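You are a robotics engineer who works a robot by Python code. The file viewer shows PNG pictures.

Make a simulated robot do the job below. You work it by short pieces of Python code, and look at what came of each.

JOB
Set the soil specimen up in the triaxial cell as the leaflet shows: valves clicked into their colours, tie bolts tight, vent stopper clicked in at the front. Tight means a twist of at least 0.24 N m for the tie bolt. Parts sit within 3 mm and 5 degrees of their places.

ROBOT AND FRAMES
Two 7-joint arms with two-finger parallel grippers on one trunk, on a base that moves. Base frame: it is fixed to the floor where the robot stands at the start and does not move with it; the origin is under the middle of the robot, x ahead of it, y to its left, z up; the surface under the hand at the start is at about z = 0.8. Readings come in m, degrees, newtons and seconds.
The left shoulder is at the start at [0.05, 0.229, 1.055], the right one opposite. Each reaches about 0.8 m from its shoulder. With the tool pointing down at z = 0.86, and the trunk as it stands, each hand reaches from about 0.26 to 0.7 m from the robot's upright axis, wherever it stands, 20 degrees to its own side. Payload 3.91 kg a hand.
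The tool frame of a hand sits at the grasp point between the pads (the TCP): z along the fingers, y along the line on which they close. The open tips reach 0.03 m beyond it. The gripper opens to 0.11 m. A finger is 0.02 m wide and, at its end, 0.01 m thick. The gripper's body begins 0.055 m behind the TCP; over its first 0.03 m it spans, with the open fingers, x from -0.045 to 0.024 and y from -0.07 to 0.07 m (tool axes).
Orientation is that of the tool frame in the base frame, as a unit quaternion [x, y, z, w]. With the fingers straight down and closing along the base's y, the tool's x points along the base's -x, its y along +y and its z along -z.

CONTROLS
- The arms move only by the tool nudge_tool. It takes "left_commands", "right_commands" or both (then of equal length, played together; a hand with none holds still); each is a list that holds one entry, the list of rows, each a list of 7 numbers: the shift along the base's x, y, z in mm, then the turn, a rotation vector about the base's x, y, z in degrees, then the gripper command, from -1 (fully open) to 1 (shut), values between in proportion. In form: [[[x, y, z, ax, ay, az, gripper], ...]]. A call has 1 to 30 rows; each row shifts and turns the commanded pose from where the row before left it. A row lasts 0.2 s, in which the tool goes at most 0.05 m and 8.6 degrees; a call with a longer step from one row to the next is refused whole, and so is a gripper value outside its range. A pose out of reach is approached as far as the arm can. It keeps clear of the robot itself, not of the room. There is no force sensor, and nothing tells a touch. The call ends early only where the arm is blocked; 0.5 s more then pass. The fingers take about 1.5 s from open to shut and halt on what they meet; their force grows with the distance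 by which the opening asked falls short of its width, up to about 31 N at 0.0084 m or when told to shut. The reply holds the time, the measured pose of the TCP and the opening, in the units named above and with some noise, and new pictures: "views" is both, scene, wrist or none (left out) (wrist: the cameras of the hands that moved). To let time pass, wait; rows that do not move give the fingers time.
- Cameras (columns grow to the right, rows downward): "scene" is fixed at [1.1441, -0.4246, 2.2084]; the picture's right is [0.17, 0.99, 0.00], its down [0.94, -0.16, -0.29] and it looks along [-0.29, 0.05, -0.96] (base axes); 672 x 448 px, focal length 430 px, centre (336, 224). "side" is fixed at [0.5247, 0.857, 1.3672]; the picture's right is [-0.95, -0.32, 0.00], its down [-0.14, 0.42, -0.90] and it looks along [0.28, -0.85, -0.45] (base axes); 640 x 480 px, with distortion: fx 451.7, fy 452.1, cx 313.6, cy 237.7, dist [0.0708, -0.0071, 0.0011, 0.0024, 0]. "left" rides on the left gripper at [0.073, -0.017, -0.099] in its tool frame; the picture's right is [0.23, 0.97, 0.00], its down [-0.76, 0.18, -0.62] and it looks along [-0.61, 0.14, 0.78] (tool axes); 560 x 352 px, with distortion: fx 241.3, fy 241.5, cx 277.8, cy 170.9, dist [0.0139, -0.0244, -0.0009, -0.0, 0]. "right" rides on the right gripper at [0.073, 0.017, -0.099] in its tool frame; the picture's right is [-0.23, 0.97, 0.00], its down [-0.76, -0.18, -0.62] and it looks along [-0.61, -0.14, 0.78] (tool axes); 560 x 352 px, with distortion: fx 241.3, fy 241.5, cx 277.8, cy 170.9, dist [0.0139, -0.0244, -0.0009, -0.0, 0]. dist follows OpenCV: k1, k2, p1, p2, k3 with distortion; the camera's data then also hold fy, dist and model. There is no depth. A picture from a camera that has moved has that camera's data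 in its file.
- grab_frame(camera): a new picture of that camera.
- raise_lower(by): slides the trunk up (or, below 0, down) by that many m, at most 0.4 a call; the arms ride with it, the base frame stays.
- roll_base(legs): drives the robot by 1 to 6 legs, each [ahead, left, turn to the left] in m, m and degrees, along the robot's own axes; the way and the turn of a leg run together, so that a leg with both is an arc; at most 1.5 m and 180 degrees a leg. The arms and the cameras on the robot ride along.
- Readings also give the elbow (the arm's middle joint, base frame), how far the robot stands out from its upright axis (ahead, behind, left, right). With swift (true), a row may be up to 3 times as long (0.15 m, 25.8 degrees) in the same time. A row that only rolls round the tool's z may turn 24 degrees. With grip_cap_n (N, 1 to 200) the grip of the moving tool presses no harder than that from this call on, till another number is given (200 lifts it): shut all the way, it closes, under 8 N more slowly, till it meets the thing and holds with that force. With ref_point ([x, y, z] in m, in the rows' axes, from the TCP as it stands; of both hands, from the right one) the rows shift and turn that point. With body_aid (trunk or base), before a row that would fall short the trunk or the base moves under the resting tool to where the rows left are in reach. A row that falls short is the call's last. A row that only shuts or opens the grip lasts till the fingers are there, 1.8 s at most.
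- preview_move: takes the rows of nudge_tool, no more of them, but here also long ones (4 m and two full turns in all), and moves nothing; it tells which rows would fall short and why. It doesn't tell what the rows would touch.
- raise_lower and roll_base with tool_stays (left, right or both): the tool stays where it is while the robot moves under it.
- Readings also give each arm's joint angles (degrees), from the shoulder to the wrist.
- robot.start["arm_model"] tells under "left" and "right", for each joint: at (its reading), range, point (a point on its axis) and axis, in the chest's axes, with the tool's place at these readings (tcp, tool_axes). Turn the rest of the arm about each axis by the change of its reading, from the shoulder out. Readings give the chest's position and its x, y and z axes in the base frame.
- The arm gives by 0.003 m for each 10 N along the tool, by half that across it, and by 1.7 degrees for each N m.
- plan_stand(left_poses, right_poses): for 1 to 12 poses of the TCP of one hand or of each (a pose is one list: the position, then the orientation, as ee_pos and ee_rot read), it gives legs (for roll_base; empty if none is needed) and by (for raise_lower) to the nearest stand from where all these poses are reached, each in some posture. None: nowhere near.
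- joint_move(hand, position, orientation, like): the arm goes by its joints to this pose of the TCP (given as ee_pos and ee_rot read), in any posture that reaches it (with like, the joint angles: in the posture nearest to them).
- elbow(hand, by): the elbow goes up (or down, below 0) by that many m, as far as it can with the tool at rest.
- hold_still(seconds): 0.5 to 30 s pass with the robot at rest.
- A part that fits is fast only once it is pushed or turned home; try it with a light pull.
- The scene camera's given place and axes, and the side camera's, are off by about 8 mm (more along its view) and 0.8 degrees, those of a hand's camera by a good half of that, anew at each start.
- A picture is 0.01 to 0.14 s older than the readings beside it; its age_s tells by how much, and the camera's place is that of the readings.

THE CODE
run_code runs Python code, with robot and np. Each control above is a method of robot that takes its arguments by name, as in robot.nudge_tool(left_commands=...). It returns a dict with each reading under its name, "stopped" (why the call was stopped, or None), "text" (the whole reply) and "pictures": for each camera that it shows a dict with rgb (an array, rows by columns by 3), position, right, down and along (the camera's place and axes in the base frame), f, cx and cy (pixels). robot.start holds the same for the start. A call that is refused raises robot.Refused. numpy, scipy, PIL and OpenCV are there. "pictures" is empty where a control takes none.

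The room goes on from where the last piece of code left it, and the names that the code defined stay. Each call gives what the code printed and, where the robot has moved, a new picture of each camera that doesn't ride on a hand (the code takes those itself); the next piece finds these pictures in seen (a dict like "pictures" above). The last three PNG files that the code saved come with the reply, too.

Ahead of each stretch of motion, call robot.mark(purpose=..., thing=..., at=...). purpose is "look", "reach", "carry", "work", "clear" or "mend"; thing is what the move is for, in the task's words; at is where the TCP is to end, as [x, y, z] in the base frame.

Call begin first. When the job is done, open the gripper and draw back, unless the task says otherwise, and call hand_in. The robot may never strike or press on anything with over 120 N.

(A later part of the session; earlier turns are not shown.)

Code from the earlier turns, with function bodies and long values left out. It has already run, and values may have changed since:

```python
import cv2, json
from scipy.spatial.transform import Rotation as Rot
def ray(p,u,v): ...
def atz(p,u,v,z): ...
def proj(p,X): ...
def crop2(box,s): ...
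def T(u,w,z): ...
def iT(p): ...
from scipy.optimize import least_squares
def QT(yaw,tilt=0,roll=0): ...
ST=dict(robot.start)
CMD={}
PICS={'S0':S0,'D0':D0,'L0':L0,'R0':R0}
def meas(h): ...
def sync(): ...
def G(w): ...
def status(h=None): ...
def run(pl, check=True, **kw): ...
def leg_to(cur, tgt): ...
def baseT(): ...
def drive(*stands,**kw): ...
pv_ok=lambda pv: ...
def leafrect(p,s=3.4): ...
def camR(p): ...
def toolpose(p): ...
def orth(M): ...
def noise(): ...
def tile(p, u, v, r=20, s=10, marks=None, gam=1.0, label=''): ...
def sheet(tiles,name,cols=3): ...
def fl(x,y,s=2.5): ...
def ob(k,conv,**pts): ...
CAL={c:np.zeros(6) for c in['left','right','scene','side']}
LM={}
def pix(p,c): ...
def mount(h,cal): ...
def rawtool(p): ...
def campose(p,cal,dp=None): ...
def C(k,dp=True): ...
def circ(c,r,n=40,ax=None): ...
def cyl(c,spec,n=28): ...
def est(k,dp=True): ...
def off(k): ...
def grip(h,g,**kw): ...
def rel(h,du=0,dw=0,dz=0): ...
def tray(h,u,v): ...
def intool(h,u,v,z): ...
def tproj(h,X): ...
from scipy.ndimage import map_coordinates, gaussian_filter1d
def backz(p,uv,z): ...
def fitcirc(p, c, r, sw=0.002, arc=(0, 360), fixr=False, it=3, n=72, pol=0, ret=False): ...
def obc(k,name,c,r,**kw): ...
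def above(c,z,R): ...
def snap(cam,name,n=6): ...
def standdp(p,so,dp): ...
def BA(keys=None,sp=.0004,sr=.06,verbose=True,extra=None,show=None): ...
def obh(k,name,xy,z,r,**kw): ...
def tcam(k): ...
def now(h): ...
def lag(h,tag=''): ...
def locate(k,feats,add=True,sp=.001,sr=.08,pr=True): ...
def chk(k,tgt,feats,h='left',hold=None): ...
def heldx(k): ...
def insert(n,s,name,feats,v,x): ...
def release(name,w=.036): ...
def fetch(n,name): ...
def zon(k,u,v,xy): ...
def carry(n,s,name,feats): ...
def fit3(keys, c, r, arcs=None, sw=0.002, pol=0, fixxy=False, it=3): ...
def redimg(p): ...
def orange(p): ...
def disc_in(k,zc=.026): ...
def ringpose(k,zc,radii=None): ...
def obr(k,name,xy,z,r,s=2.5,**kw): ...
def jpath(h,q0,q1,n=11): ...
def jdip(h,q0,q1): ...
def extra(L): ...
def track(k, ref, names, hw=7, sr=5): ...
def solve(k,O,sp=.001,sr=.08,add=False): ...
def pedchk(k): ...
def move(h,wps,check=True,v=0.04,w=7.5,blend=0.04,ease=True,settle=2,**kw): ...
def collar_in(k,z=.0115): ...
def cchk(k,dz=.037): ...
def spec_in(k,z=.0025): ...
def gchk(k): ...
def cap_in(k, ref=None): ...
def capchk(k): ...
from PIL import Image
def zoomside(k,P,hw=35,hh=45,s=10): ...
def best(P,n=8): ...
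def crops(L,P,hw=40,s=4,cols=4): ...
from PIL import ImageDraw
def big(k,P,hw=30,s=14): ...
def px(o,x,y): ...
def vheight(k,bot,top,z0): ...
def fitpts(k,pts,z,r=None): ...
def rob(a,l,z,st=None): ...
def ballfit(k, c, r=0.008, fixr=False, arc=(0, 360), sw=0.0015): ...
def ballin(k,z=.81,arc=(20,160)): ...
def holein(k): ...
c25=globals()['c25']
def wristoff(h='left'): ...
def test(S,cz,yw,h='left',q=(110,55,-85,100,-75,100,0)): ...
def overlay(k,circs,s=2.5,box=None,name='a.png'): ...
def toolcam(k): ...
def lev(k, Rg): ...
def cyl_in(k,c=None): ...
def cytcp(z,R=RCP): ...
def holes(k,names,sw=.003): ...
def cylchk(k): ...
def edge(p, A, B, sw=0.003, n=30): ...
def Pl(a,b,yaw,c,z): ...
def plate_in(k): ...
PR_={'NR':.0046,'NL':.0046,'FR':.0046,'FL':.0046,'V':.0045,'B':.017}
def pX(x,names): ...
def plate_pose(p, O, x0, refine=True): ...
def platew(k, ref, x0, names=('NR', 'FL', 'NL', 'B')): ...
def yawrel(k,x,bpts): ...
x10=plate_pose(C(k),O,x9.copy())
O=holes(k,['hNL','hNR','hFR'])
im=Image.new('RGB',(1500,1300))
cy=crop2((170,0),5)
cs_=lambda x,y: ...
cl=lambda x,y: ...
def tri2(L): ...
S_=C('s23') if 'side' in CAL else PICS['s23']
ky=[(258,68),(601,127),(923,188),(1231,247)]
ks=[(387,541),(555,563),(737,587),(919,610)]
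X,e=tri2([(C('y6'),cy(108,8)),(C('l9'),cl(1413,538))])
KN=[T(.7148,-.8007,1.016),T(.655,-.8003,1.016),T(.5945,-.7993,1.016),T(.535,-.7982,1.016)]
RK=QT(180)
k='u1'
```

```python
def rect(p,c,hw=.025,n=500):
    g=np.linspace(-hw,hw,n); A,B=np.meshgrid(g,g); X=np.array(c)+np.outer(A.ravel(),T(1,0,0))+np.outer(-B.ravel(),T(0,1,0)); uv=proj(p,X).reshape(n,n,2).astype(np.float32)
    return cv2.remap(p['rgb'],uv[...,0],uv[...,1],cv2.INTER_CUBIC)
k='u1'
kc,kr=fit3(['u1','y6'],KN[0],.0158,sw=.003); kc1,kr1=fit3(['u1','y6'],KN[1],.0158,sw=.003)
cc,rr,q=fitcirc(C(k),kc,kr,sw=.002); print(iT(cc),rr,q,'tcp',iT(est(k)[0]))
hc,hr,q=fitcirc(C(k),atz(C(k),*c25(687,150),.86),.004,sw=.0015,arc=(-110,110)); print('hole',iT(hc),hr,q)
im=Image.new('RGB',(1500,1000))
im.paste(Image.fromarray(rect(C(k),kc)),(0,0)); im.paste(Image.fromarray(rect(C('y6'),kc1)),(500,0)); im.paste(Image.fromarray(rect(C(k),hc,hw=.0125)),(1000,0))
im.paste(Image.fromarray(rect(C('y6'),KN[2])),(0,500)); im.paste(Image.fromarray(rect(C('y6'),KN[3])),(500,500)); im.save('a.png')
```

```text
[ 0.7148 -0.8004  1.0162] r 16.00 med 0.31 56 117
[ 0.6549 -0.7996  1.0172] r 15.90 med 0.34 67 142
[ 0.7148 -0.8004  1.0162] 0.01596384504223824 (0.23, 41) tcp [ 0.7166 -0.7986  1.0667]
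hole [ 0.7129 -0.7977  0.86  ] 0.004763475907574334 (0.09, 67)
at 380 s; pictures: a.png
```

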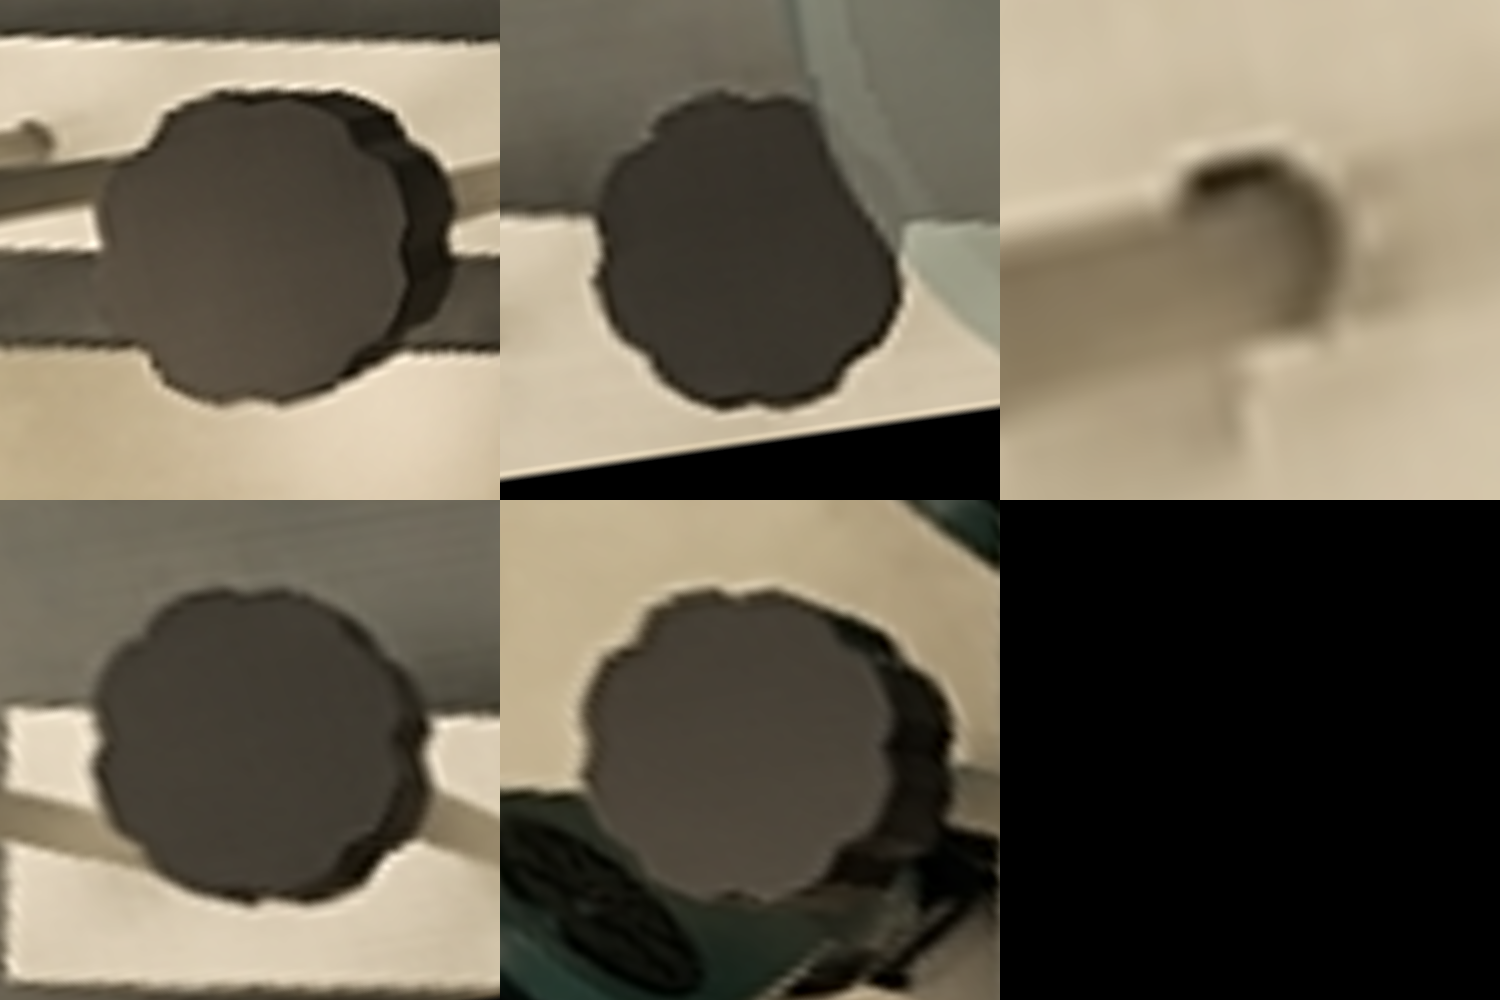

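```python
KZ=1.0165
tg=T(.7148,-.7992,KZ+.012)-off('u1')*[.7,.7,0]
move('left',[(tg,RK,G(.042))],v=.014,settle=2); lag('left')
def knob_in(k,Rg,z,c0=None,sw=.003):
    p=lev(k,Rg); cc,rr,q=fitcirc(p,[0,0,z] if c0 is None else c0,.0159,sw=sw,fixr=True); return cc,q
k='u2'; snap('left',k); t,R=est(k); cc,q=knob_in(k,RK,KZ-t[2]); print('knob-tcp',(iT(cc)*1000).round(2),q)
if np.linalg.norm(cc[:2])<.003:
    grip('left',1.0,grip_cap_n=20); lag('left')
    k='u3'; snap('left',k); t,R=est(k); KD=KZ-t[2]; cc,q=knob_in(k,RK,KD); print('knob-tcp',(iT(cc)*1000).round(2),q)
Image.fromarray(PICS[k]['rgb']).crop((190,20,365,200)).resize((1050,1080),Image.BICUBIC).save('a.png')
```

```text
z 1.0281 lag [-1.45  0.93 -0.42] rot [ 0.18 -0.29 -0.15] w 0.0424
knob-tcp [  1.56  -0.37 -11.58] (0.21, 42)
width 0.0311 None
 z 1.0281 lag [-1.46  0.94 -0.42] rot [ 0.19 -0.28 -0.15] w 0.0311
knob-tcp [  1.43  -0.14 -11.58] (0.31, 32)
at 383 s; pictures: scene, side, a.png
```

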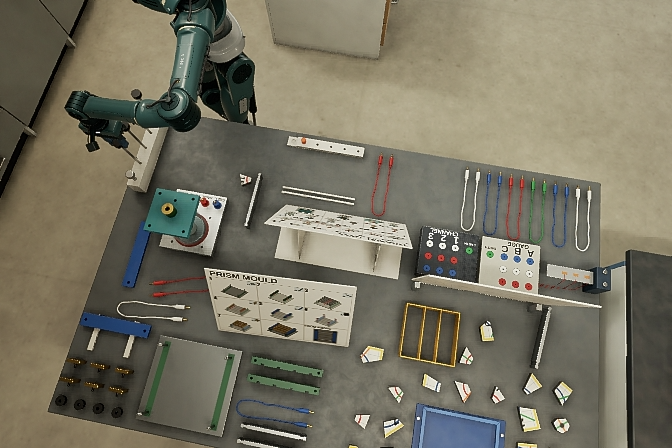

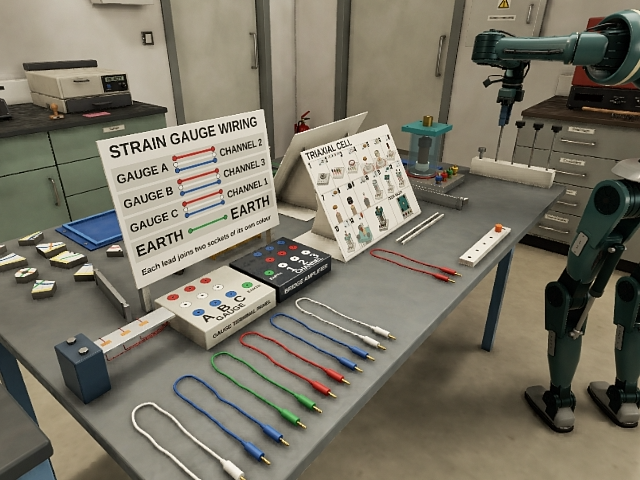

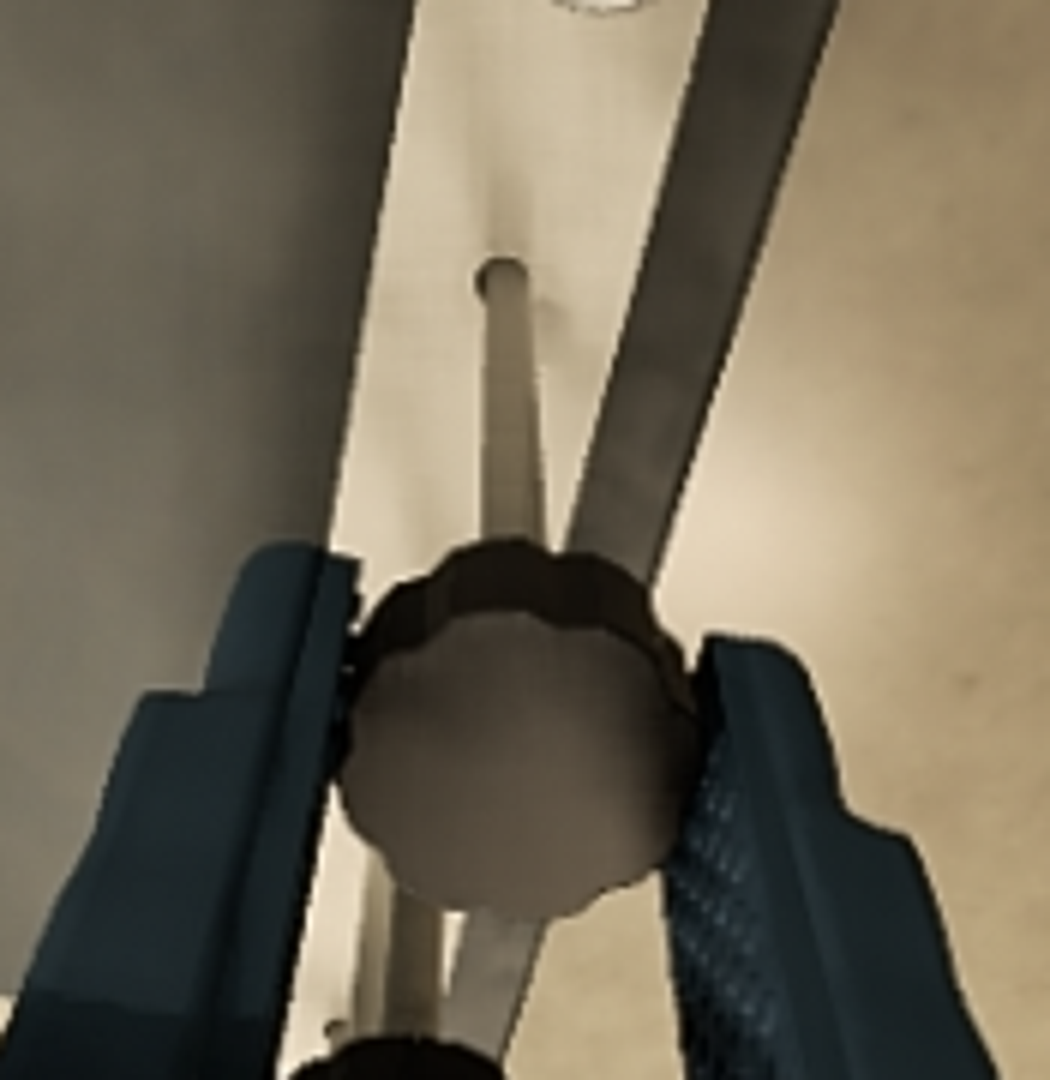

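```python
Y1=280; RH=QT(Y1); q_=LM['qFL']
robot.mark(purpose='carry',thing='tie bolt 1',at=list(np.r_[q_[:2],1.05]))
p0=CMD['left'][0]
wps=[(p0+[0,0,.08],RK,1.0,.025),(T(.76,-.68,1.21),QT(215),1.0),(T(.80,-.55,1.252),QT(245),1.0),(T(.86,-.513,1.254),QT(262),1.0),(np.r_[q_[:2],1.252],RH,1.0,.025)]
move('left',wps,check='only',v=.035)
print(iT(p0))
```

```text
every row is in reach
[ 0.7136 -0.8007  1.0285]
at 383 s; pictures: scene, side
```

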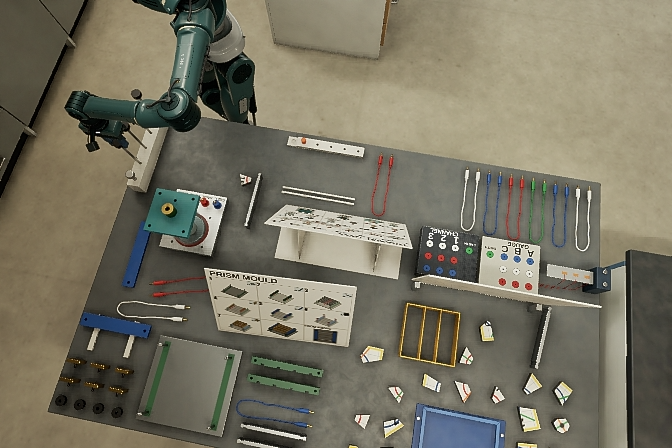

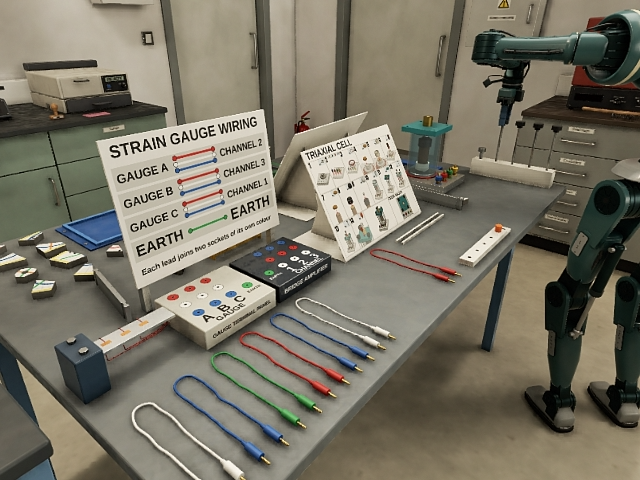

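```python
move('left',wps[:1],settle=1); lag('left')
k='u4'; snap('left',k); cc4,q=knob_in(k,RK,KD); print('knob-tcp',(iT(cc4)*1000).round(2),q)
if np.linalg.norm((cc4-cc)[:2])<.001 and ST['left_gripper_width']>.029:
    move('left',wps[1:],v=.035,settle=3); status()
    k='u5'; snap('left',k); cc5,q=knob_in(k,RK,KD); print('knob-tcp',(iT(cc5)*1000).round(2),q)
im=Image.new('RGB',(1400,1480)); im.paste(Image.fromarray(PICS[k]['rgb']).resize((1400,880),Image.BICUBIC),(0,0))
for i,kk in enumerate(('u4',k)): im.paste(Image.fromarray(PICS[kk]['rgb']).crop((240,25,310,85)).resize((700,600),Image.BICUBIC),(700*i,880))
im.save('a.png')
```

```text
z 1.1090 lag [1.29 1.92 0.53] rot [ 0.07 -0.27 -0.2 ] w 0.0311
knob-tcp [  1.4   -0.11 -11.58] (0.3, 34)
left T [ 0.96   -0.519   1.2516] meas-cmd mm [ 0.6  0.1 -0.4] rot [ 0.14 -0.21 -0.04] w 0.0311 q [ 132.   64. -128.   45.  -79.  103.  121.] elb [ 0.68 -0.43  1.37]
right T [ 0.3132 -1.0852  1.248 ] meas-cmd mm [-0.6 -0.3  1. ] rot [ 0.    0.   -0.11] w 0.0319 q [116.  57. -89. 118. -66. 103.  20.] elb [ 0.04 -1.17  1.36]
t 389.3 base [ 0.2102 -0.676 ] -44.0 chest z 1.2779 stopped None
knob-tcp [  1.43  -0.16 -11.58] (0.27, 40)
at 389 s; pictures: scene, side, a.png
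```

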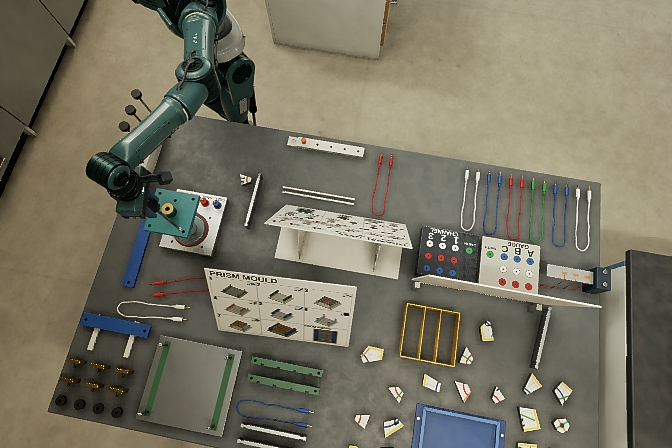

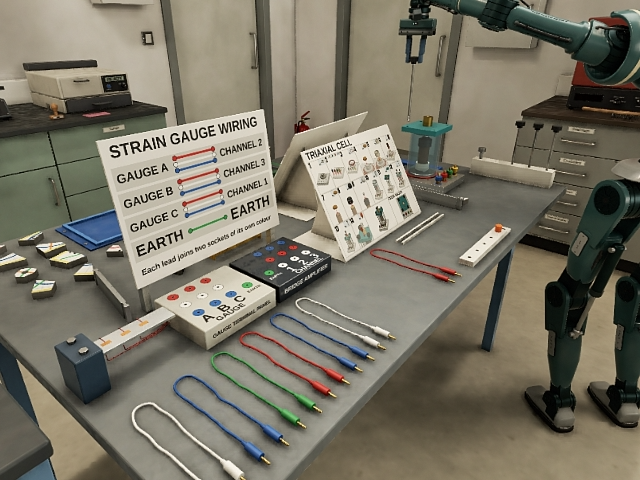

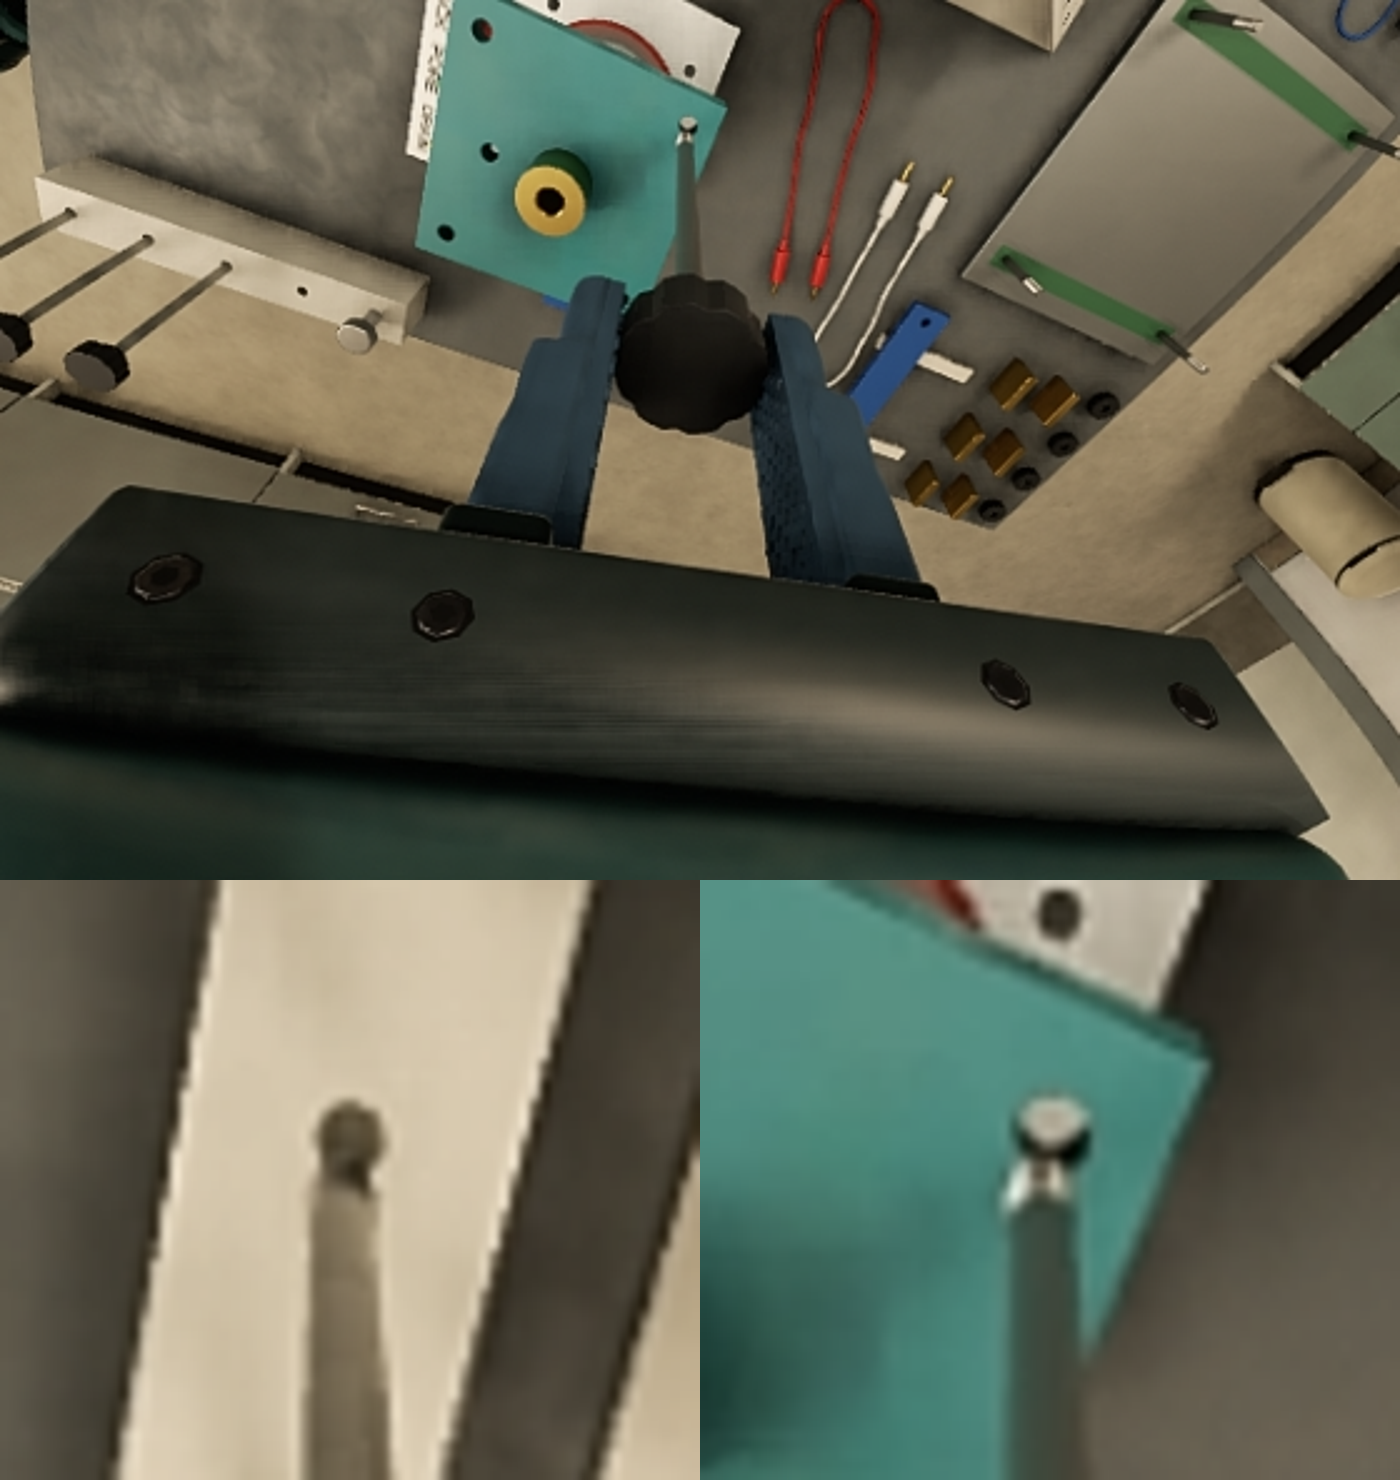

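```python
def rodline(k,zs=np.linspace(.115,.205,19),r=.004):
    # rod's centre, across the line of sight, in the tool frame at several depths
    p,m,M=toolcam(k); p.update(position=m,right=M[:,0],down=M[:,1],along=M[:,2]); img=p['rgb'].astype(float); a=np.array([m[0],m[1],0]); a/=np.linalg.norm(a); b=np.array([-a[1],a[0],0]); out=[]
    for z in zs:
        s_=np.linspace(-.011,.011,111); uv=proj(p,np.array([0,0,z])+s_[:,None]*b); pr=np.stack([map_coordinates(img[...,i],[uv[:,1],uv[:,0]],order=3,mode='nearest') for i in range(3)],-1)
        g=np.linalg.norm(gaussian_filter1d(pr,1.5,axis=0,order=1),axis=-1); bst=max(((min(g[i],g[j])+.3*(g[i]+g[j]),i,j) for i in range(3,70) for j in range(i+35,min(i+48,108))))
        out.append((z,(s_[bst[1]]+s_[bst[2]])/2,s_[bst[2]]-s_[bst[1]]))
    o=np.array(out); so=least_squares(lambda x:x[0]+x[1]*(o[:,0]-.225)-o[:,1],[np.median(o[:,1]),0],loss='cauchy',f_scale=2e-4,x_scale=1e-3)
    print(k,'across at 225: %.2f'%(so.x[0]*1000),'slope %.4f'%so.x[1],'dia %.1f'%(np.median(o[:,2])*1000),'res %.2f'%(np.median(abs(so.fun))*1000)); return so.x,a,b,p
for kk in('u3','u4','u5'): rodline(kk,zs=np.linspace(.085,.16,16) if kk=='u3' else np.linspace(.085,.205,25))
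x_,a_,b_,pt=rodline('u5',np.linspace(.085,.205,25))
def along_strip(k,z=.225,hw=.02):
    x_,a_,b_,pt=rodline(k,np.linspace(.085,.2,25)); g=np.linspace(-hw,hw,600); A,B=np.meshgrid(g,g); X=np.array([0,0,z])+np.outer(-B.ravel(),a_)+np.outer(A.ravel(),b_); uv=proj(pt,X).reshape(600,600,2).astype(np.float32)
    im=Image.fromarray(cv2.remap(pt['rgb'],uv[...,0],uv[...,1],cv2.INTER_CUBIC)); d=ImageDraw.Draw(im)
    for v in range(-20,21,2):
        y=300-v*300/(hw*1000); d.line((0,y,12 if v else 30,y),fill=(255,255,0)); d.text((14,y-5),str(v),fill=(255,255,0)); d.line((y,0,y,12),fill=(255,255,0))
    return im
snap('side','s24'); im=Image.new('RGB',(1800,900)); im.paste(along_strip('u4'),(0,0)); im.paste(along_strip('u5'),(600,0)); im.paste(zoomside('s24',q_+[0,0,.02],hw=15,hh=22,s=20),(1200,0)); im.save('a.png')
k='u5'; O=holes(k,['hFL','hNL'])
for n in('qNL','qNR','qV','qB'):
    cc,rr,q=fitcirc(C(k),LM[n],PR_[n[1:]],sw=.003,pol=0 if n=='qB' else 1); print(n,(iT(cc-LM[n])*1000).round(2),rr,q)
    if q[1]>45: O[n]=tuple(proj(C(k),cc)[0])
solve(k,O,sp=.003,sr=.15); t,R=est(k)
for n in O: print(n,(proj(C(k),LM[n])[0]-O[n]).round(2))
print('hole in tool',R.inv().apply(q_-t)*1000,a_,b_)
```

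```text
u3 across at 225: -2.62 slope -0.0144 dia 7.7 res 0.04
u4 across at 225: -2.68 slope -0.0136 dia 7.6 res 0.13
u5 across at 225: -2.42 slope -0.0099 dia 7.2 res 0.22
u5 across at 225: -2.42 slope -0.0099 dia 7.2 res 0.22
u4 across at 225: -2.71 slope -0.0138 dia 7.6 res 0.10
u5 across at 225: -2.42 slope -0.0101 dia 7.2 res 0.20
qNL [1.3  1.19 0.  ] 0.00471899553903624 (0.07, 69)
qNR [0.71 1.54 0.  ] 0.004519813682644558 (0.06, 72)
qV [0.91 1.19 0.  ] 0.004369164823285126 (0.1, 44)
qB [0.78 0.96 0.  ] 0.01696096904477483 (0.1, 63)
u5 ['hFL', 'qNL', 'qNR', 'qB'] dp [-0.56 -0.39  0.35] res 0.12 true-cmd [0.76 0.99 0.12]
hFL [-0.08  0.03]
qNL [-0.12 -0.04]
qNR [0.1  0.11]
qB [ 0.08 -0.06]
hole in tool [ -0.8722  -1.192  241.3591] [ 0.9777 -0.2101  0.    ] [0.2101 0.9777 0.    ]
at 389 s; pictures: a.png
```

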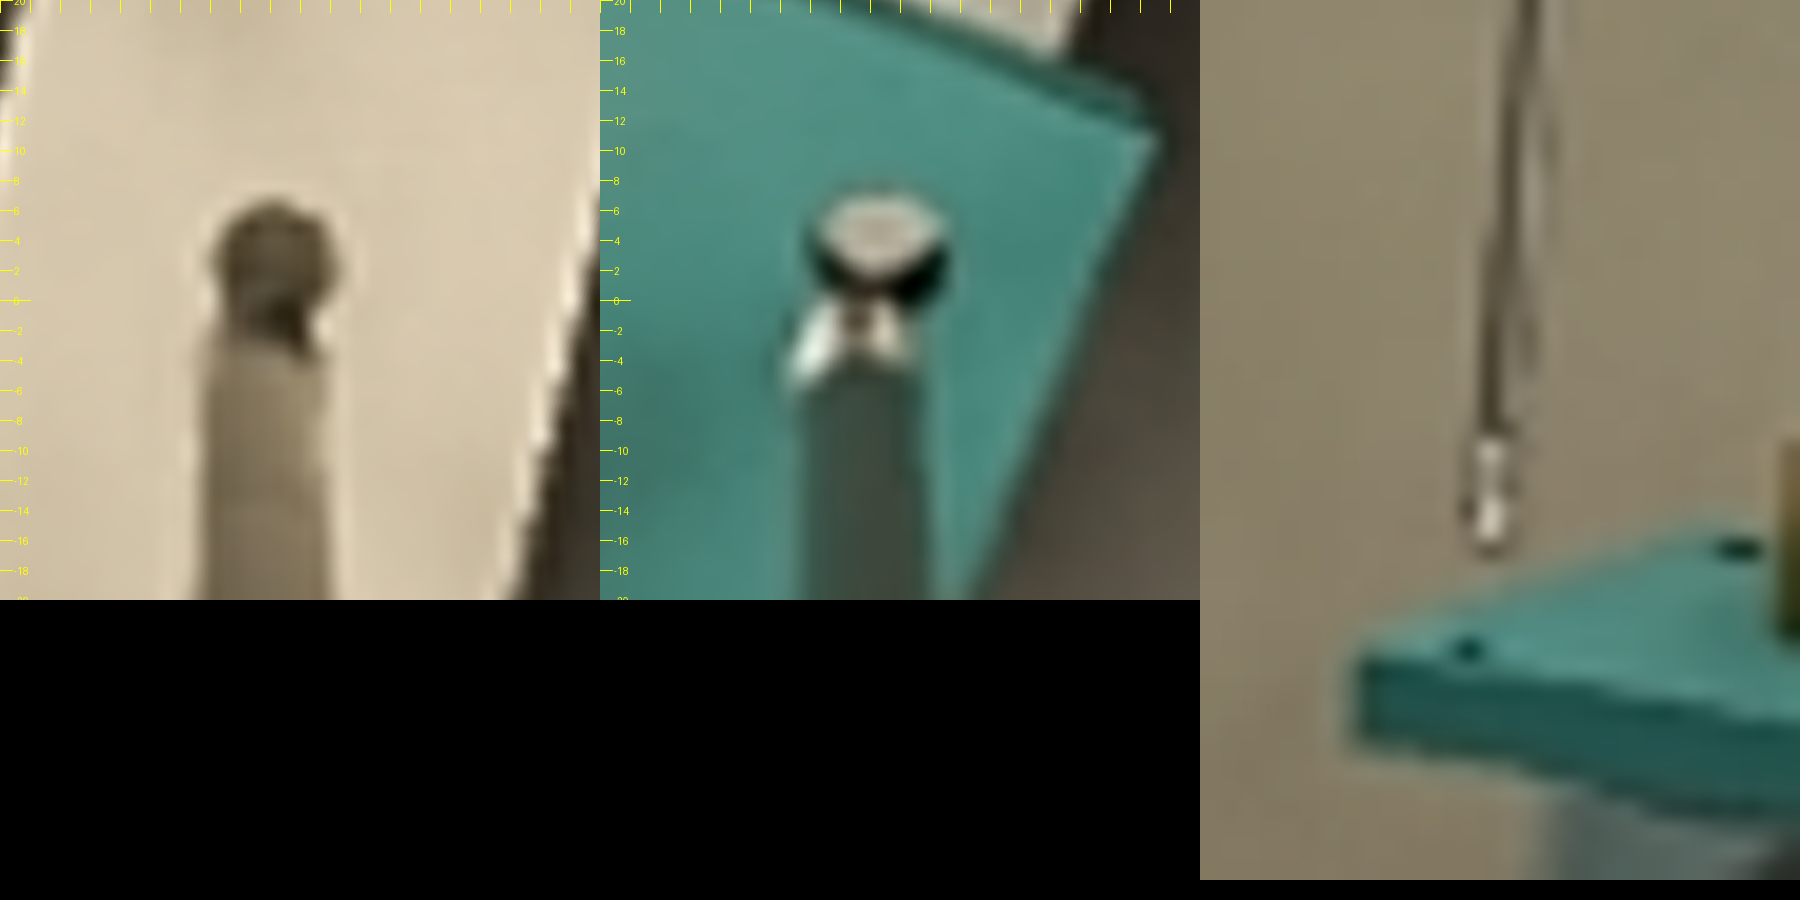

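```python
t3_,R3_=est('u3'); p=lev('u3',RK); zz=.86-t3_[2]
hc,hr,q=fitcirc(p,np.r_[(hc-t3_)[:2],zz] if hc[2]>.5 else hc,.0046,sw=.0015,arc=(-110,110)); v=RK.inv().apply(hc); print('rack hole in tool',v*1000,hr,q,'a',v@a_*1000,'b',v@b_*1000)
v=RK.inv().apply(cc4); print('knob a',v@a_*1000,'b',v@b_*1000,v*1000)
def strip(k,z=.225,hw=.012,n=600):
    p,m,M=toolcam(k); p.update(position=m,right=M[:,0],down=M[:,1],along=M[:,2]); g=np.linspace(-hw,hw,n); A,B=np.meshgrid(g,g); X=np.array([0,0,z])+np.outer(-B.ravel(),a_)+np.outer(A.ravel(),b_); uv=proj(p,X).reshape(n,n,2).astype(np.float32)
    im=Image.fromarray(cv2.remap(p['rgb'],uv[...,0],uv[...,1],cv2.INTER_CUBIC)); d=ImageDraw.Draw(im)
    for v in range(-20,21,2):
        y=n/2-v*n/2/(hw*1000); d.line((0,y,12 if v else 30,y),fill=(255,255,0)); d.text((14,y-5),str(v),fill=(255,255,0)); d.line((n-y,0,n-y,12 if v else 30),fill=(255,255,0))
    return im
im=Image.new('RGB',(1800,600)); im.paste(strip('u3',-zz),(0,0)); im.paste(strip('u4'),(600,0)); im.paste(strip('u5'),(1200,0)); im.save('a.png')
# leaflet's drawing of the bolt
print([k for k in PICS][:40])
```

```text
rack hole in tool [ -1.5769  -2.3492 168.0835] 0.004775231796320626 (0.09, 72) a -1.0481781738453608 b -2.6280736452999554
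knob a 1.34710522151715 b 0.39881681912242495 [ 1.4008  0.1069 11.5835]
['S0', 'D0', 'L0', 'R0', 'leaf1', 'R1', 'v1', 'v2', 'v3', 'v4', 'v5', 'D1', 'c1', 'c2', 'c3', 'c4', 'c5', 'c6', 'c7', 'c8', 'gred', 'sred', 'ired', 'jred', 'kred', 'ggrn', 'sgrn', 'igrn', 'jgrn', 'kgrn', 'gyel', 'D2', 'syel', 'iyel', 'jyel', 'kyel', 'm1', 'm2', 'm3', 'k1']
at 389 s; pictures: a.png
```

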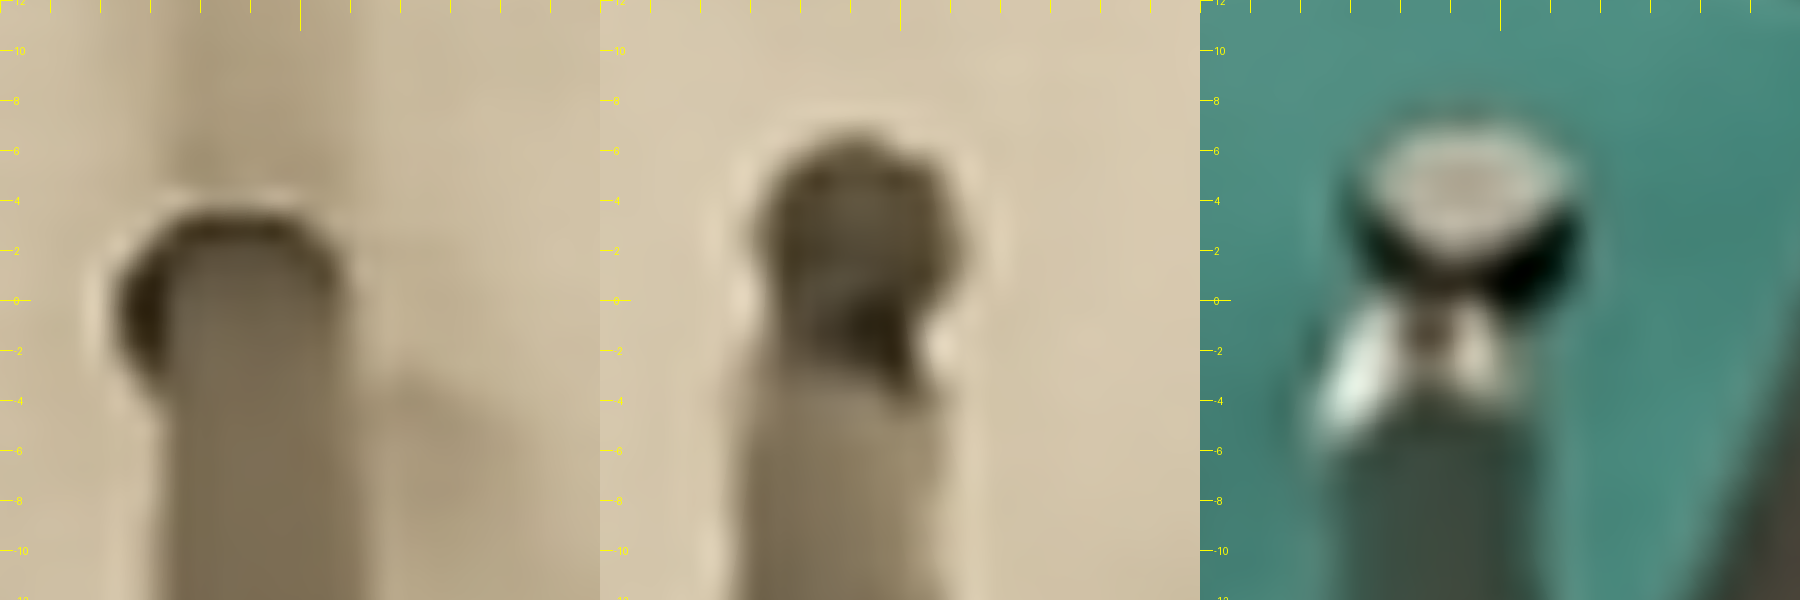

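```python
BT={'tip':-.0023*a_-.0026*b_+[0,0,.2254],'knob':np.array([.0014,.0001,.0116])}
def boltR(n,yaw):
    ax=BT['tip']-BT['knob']; ax/=np.linalg.norm(ax); R0=QT(yaw); d=LM['h'+n]-LM['q'+n]; d/=np.linalg.norm(d); v=R0.apply(ax); c=np.cross(v,d)
    return Rot.from_rotvec(c/np.linalg.norm(c)*np.arcsin(np.linalg.norm(c)))*R0
def boltP(n,s,R):
    q=LM['q'+n]; h=LM['h'+n]; return q+(h-q)*(s/1000/(q[2]-h[2]))-R.apply(BT['tip'])
def tiperr(k,n):
    t,R=est(k); tip=t+R.apply(BT['tip']); q=LM['q'+n]; h=LM['h'+n]; s=q[2]-tip[2]; e=iT(tip-(q+(h-q)*s/(q[2]-h[2])))*1000
    kn=t+R.apply(BT['knob']); sk=q[2]-kn[2]; ek=iT(kn-(q+(h-q)*sk/(q[2]-h[2])))*1000
    print(k,'tip off line',e[:2].round(2),'depth %.1f'%(s*1000),'knob off line',ek[:2].round(2)); return e,s*1000
def plateobs(k,names,base=()):
    O=holes(k,base)
    for n in names:
        uv=proj(C(k),LM[n])[0]
        if not(6<uv[0]<554 and 6<uv[1]<215): continue
        cc,rr,q=fitcirc(C(k),LM[n],PR_[n[1:]],sw=.003,pol=0 if n=='qB' else 1)
        if q[1]>50 and abs(rr-PR_[n[1:]])<.0006: O[n]=tuple(proj(C(k),cc)[0])
    return O
def tipcorr(k):
    t,R=est(k); c,Rc=PICS[k]['cmd'][:2]; return (t+R.apply(BT['tip']))-(c+Rc.apply(BT['tip']))
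n='FL'; tiperr('u5',n); RBo=boltR(n,Y1); corr=tipcorr('u5'); print(iT(corr)*1000)
move('left',[(boltP(n,-3,RBo)-corr,RBo,1.0)],v=.006,settle=3); lag('left')
k='u6'; snap('left',k); solve(k,plateobs(k,['qNL','qNR','qV','qB'],['hFL','hNL']),sp=.003,sr=.15); tiperr(k,n); rodline(k,np.linspace(.085,.205,25))
t,R=est(k); v=R.inv().apply(LM['q'+n]-t); print('hole a,b,z',v@a_*1000,v@b_*1000,v[2]*1000)
snap('side','s25'); im=Image.new('RGB',(1200,900)); im.paste(strip(k,v[2]),(0,0)); im.paste(zoomside('s25',q_+[0,0,.02],hw=15,hh=22,s=20),(600,0)); im.save('a.png')
```

```text
u5 tip off line [-0.46 -2.18] depth -16.0 knob off line [1.73 0.52]
[1.0062 1.0605 0.1216]
 z 1.2398 lag [-0.21  0.45  0.7 ] rot [ 0.    0.16 -0.19] w 0.0311
u6 ['hFL', 'hNL', 'qNL', 'qNR', 'qV', 'qB'] dp [ 1.57  0.4  -0.65] res 0.2 true-cmd [1.37 0.86 0.05]
u6 tip off line [-0.32 -0.49] depth -2.9 knob off line [ 0.33 -0.22]
u6 across at 225: -2.63 slope -0.0137 dia 7.4 res 0.09
hole a,b,z -2.0189580305061914 -2.1492939784377483 228.33908403516122
at 391 s; pictures: scene, side, a.png
```

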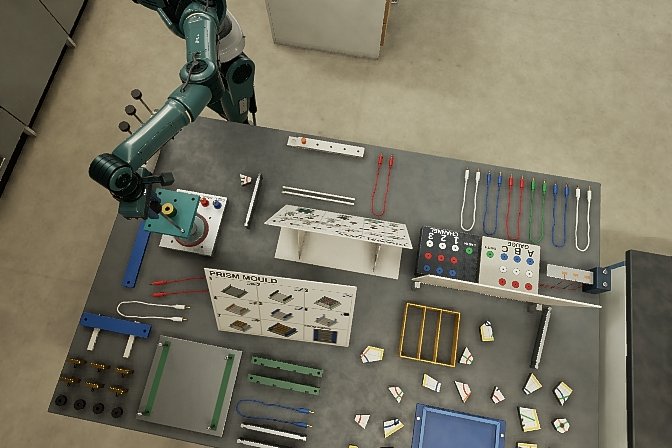

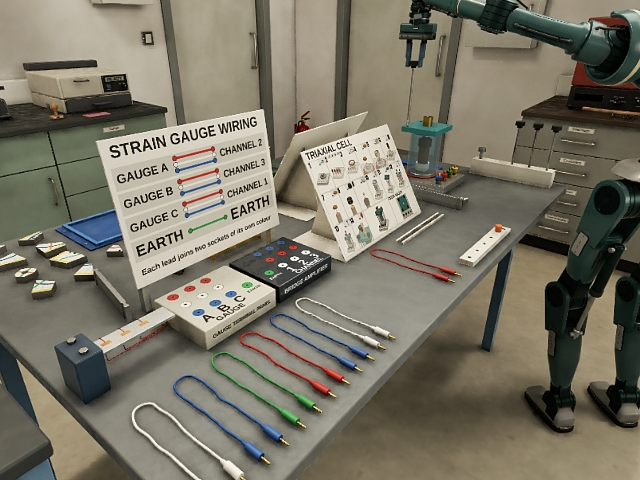

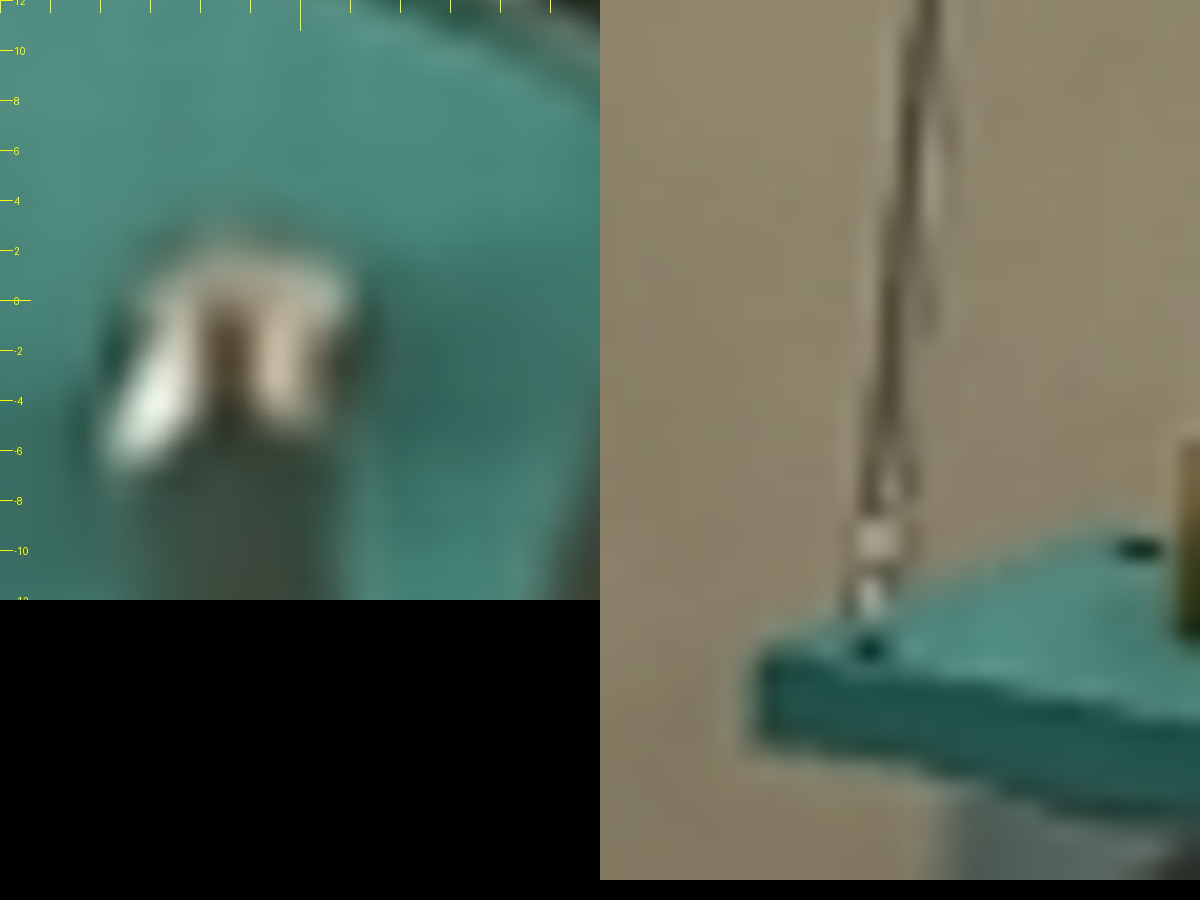

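```python
corr=tipcorr('u6')
move('left',[(boltP(n,-1,RBo)-corr,RBo,1.0),(boltP(n,6,RBo)-corr,RBo,1.0)],v=.003,settle=2); lag('left')
k='u7'; snap('left',k); solve(k,plateobs(k,['qNL','qNR','qV','qB'],['hFL','hNL']),sp=.003,sr=.15); tiperr(k,n); rodline(k,np.linspace(.085,.205,25)); print(iT(knob_in(k,RK,KD)[0])*1000)
t,R=est(k); v=R.inv().apply(LM['q'+n]-t); print('hole a,b,z',v@a_*1000,v@b_*1000,v[2]*1000)
snap('side','s26'); im=Image.new('RGB',(1200,900)); im.paste(strip(k,v[2]),(0,0)); im.paste(zoomside('s26',q_+[0,0,.02],hw=15,hh=22,s=20),(600,0)); im.save('a.png')
```

```text
z 1.2291 lag [ 0.33  0.36 -1.07] rot [-0.02  0.22 -0.14] w 0.0311
u7 ['hFL', 'hNL', 'qNL', 'qNR', 'qV', 'qB'] dp [1.26 0.92 0.69] res 0.12 true-cmd [ 1.59  1.28 -0.38]
u7 tip off line [0.06 0.42] depth 6.4 knob off line [0.86 0.7 ]
u7 across at 225: -2.68 slope -0.0144 dia 7.4 res 0.09
[  1.4132  -0.2177 -11.5835]
hole a,b,z -2.5583085945521544 -2.7462556255873394 218.96536149587598
at 392 s; pictures: scene, side, a.png
```

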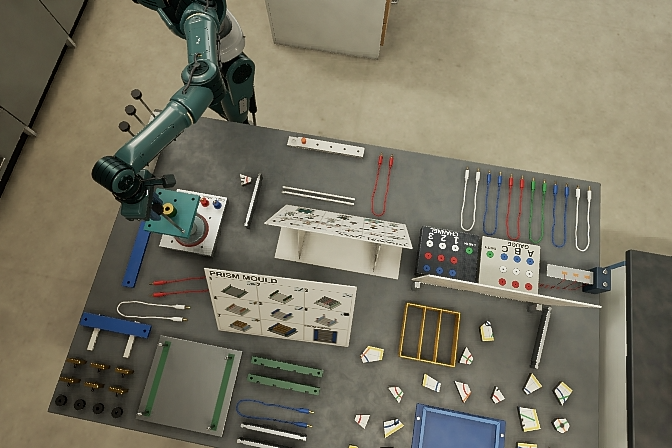

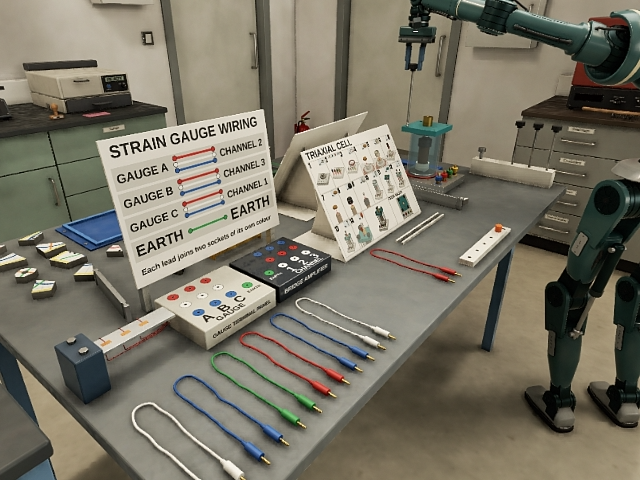

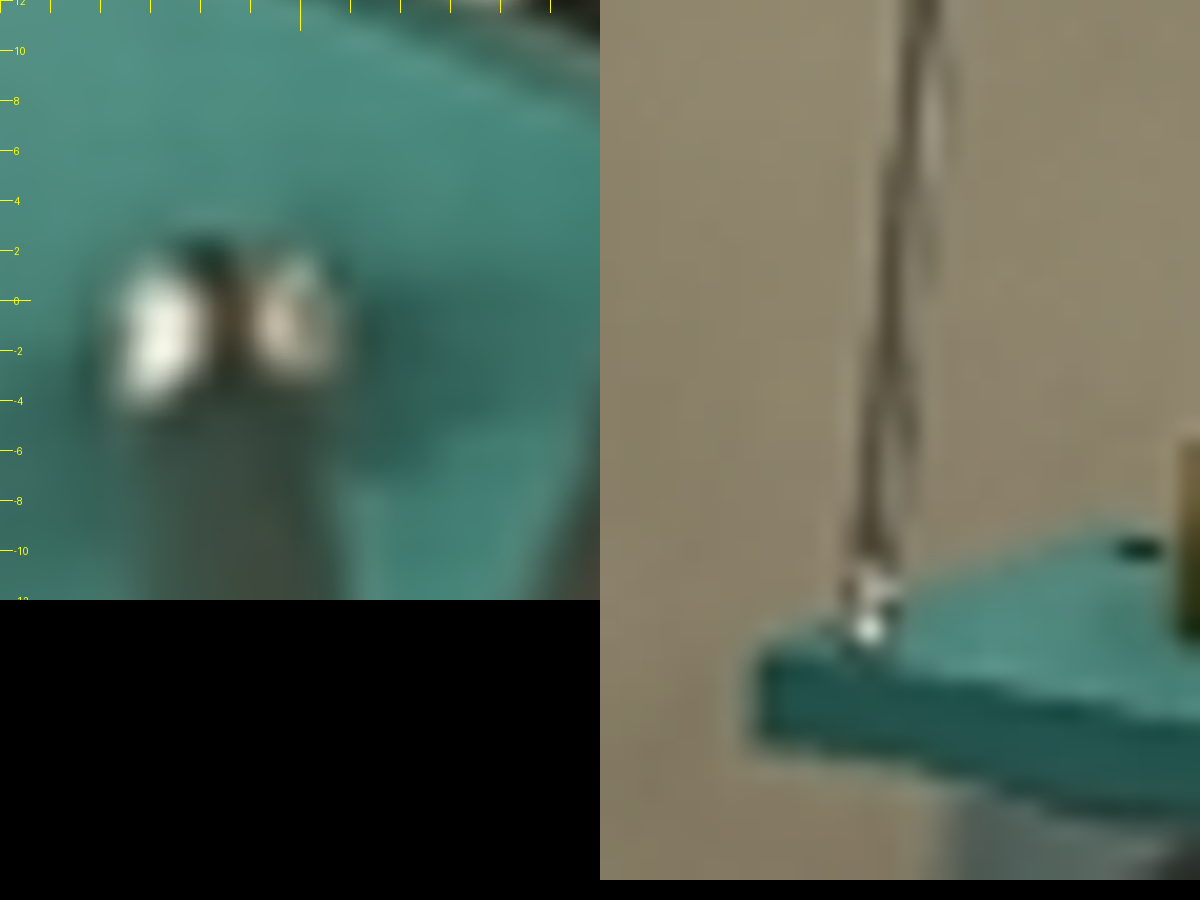

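```python
def linecorr(k,n):
    # offset (true - commanded) of the bolt's point that is in the plate's hole
    t,R=est(k); c,Rc=PICS[k]['cmd'][:2]; tip=t+R.apply(BT['tip']); kn=t+R.apply(BT['knob']); f=np.clip((kn[2]-LM['q'+n][2])/(kn[2]-tip[2]),0,1); v=BT['knob']+f*(BT['tip']-BT['knob'])
    return (t+R.apply(v))-(c+Rc.apply(v))
corr=tipcorr('u7')
move('left',[(boltP(n,100,RBo)-corr,RBo,1.0)],v=.016,settle=1); lag('left')
k='u8'; snap('left',k); solve(k,plateobs(k,['qNL','qNR','qV','qB'],['hFL','hNL']),sp=.003,sr=.15); tiperr(k,n); rodline(k,np.linspace(.085,.115,10))
corr=linecorr(k,n)
move('left',[(boltP(n,174,RBo)-corr,RBo,1.0)],v=.014,settle=3); lag('left')
k='u9'; snap('left',k); solve(k,plateobs(k,['qNL','qNR','qV','qB'],['hNL']),sp=.003,sr=.15); tiperr(k,n); rodline(k,np.linspace(.165,.205,10))
t,R=est(k); v=R.inv().apply(LM['h'+n]-t); print('hole a,b,z',v@a_*1000,v@b_*1000,v[2]*1000)
im=Image.new('RGB',(1400,1480)); im.paste(Image.fromarray(PICS[k]['rgb']).resize((1400,880),Image.BICUBIC),(0,0)); im.paste(strip(k,v[2]),(0,880)); im.paste(strip(k,.2254),(700,880)); im.save('a.png')
```

```text
z 1.1357 lag [ 0.48  1.5  -0.88] rot [-0.04  0.22 -0.13] w 0.0311
u8 ['hFL', 'hNL', 'qNL', 'qNR', 'qV', 'qB'] dp [0.68 0.04 0.97] res 0.23 true-cmd [1.16 1.54 0.1 ]
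u8 tip off line [-0.34  0.01] depth 99.5 knob off line [0.38 0.51]
u8 across at 225: -1.86 slope -0.0082 dia 7.6 res 0.09
 z 1.0639 lag [0.75 1.15 1.76] rot [ 0.02  0.15 -0.11] w 0.0311
u9 ['hNL', 'qNL', 'qNR', 'qV', 'qB'] dp [ 0.84  0.08 -0.35] res 0.42 true-cmd [1.59 1.23 1.42]
u9 tip off line [ 0.22 -0.34] depth 172.7 knob off line [ 0.82 -0.03]
u9 across at 225: -2.12 slope -0.0036 dia 7.2 res 0.11
hole a,b,z -2.067637914722105 -2.7803120666431034 235.2964329302342
at 396 s; pictures: scene, side, a.png
```

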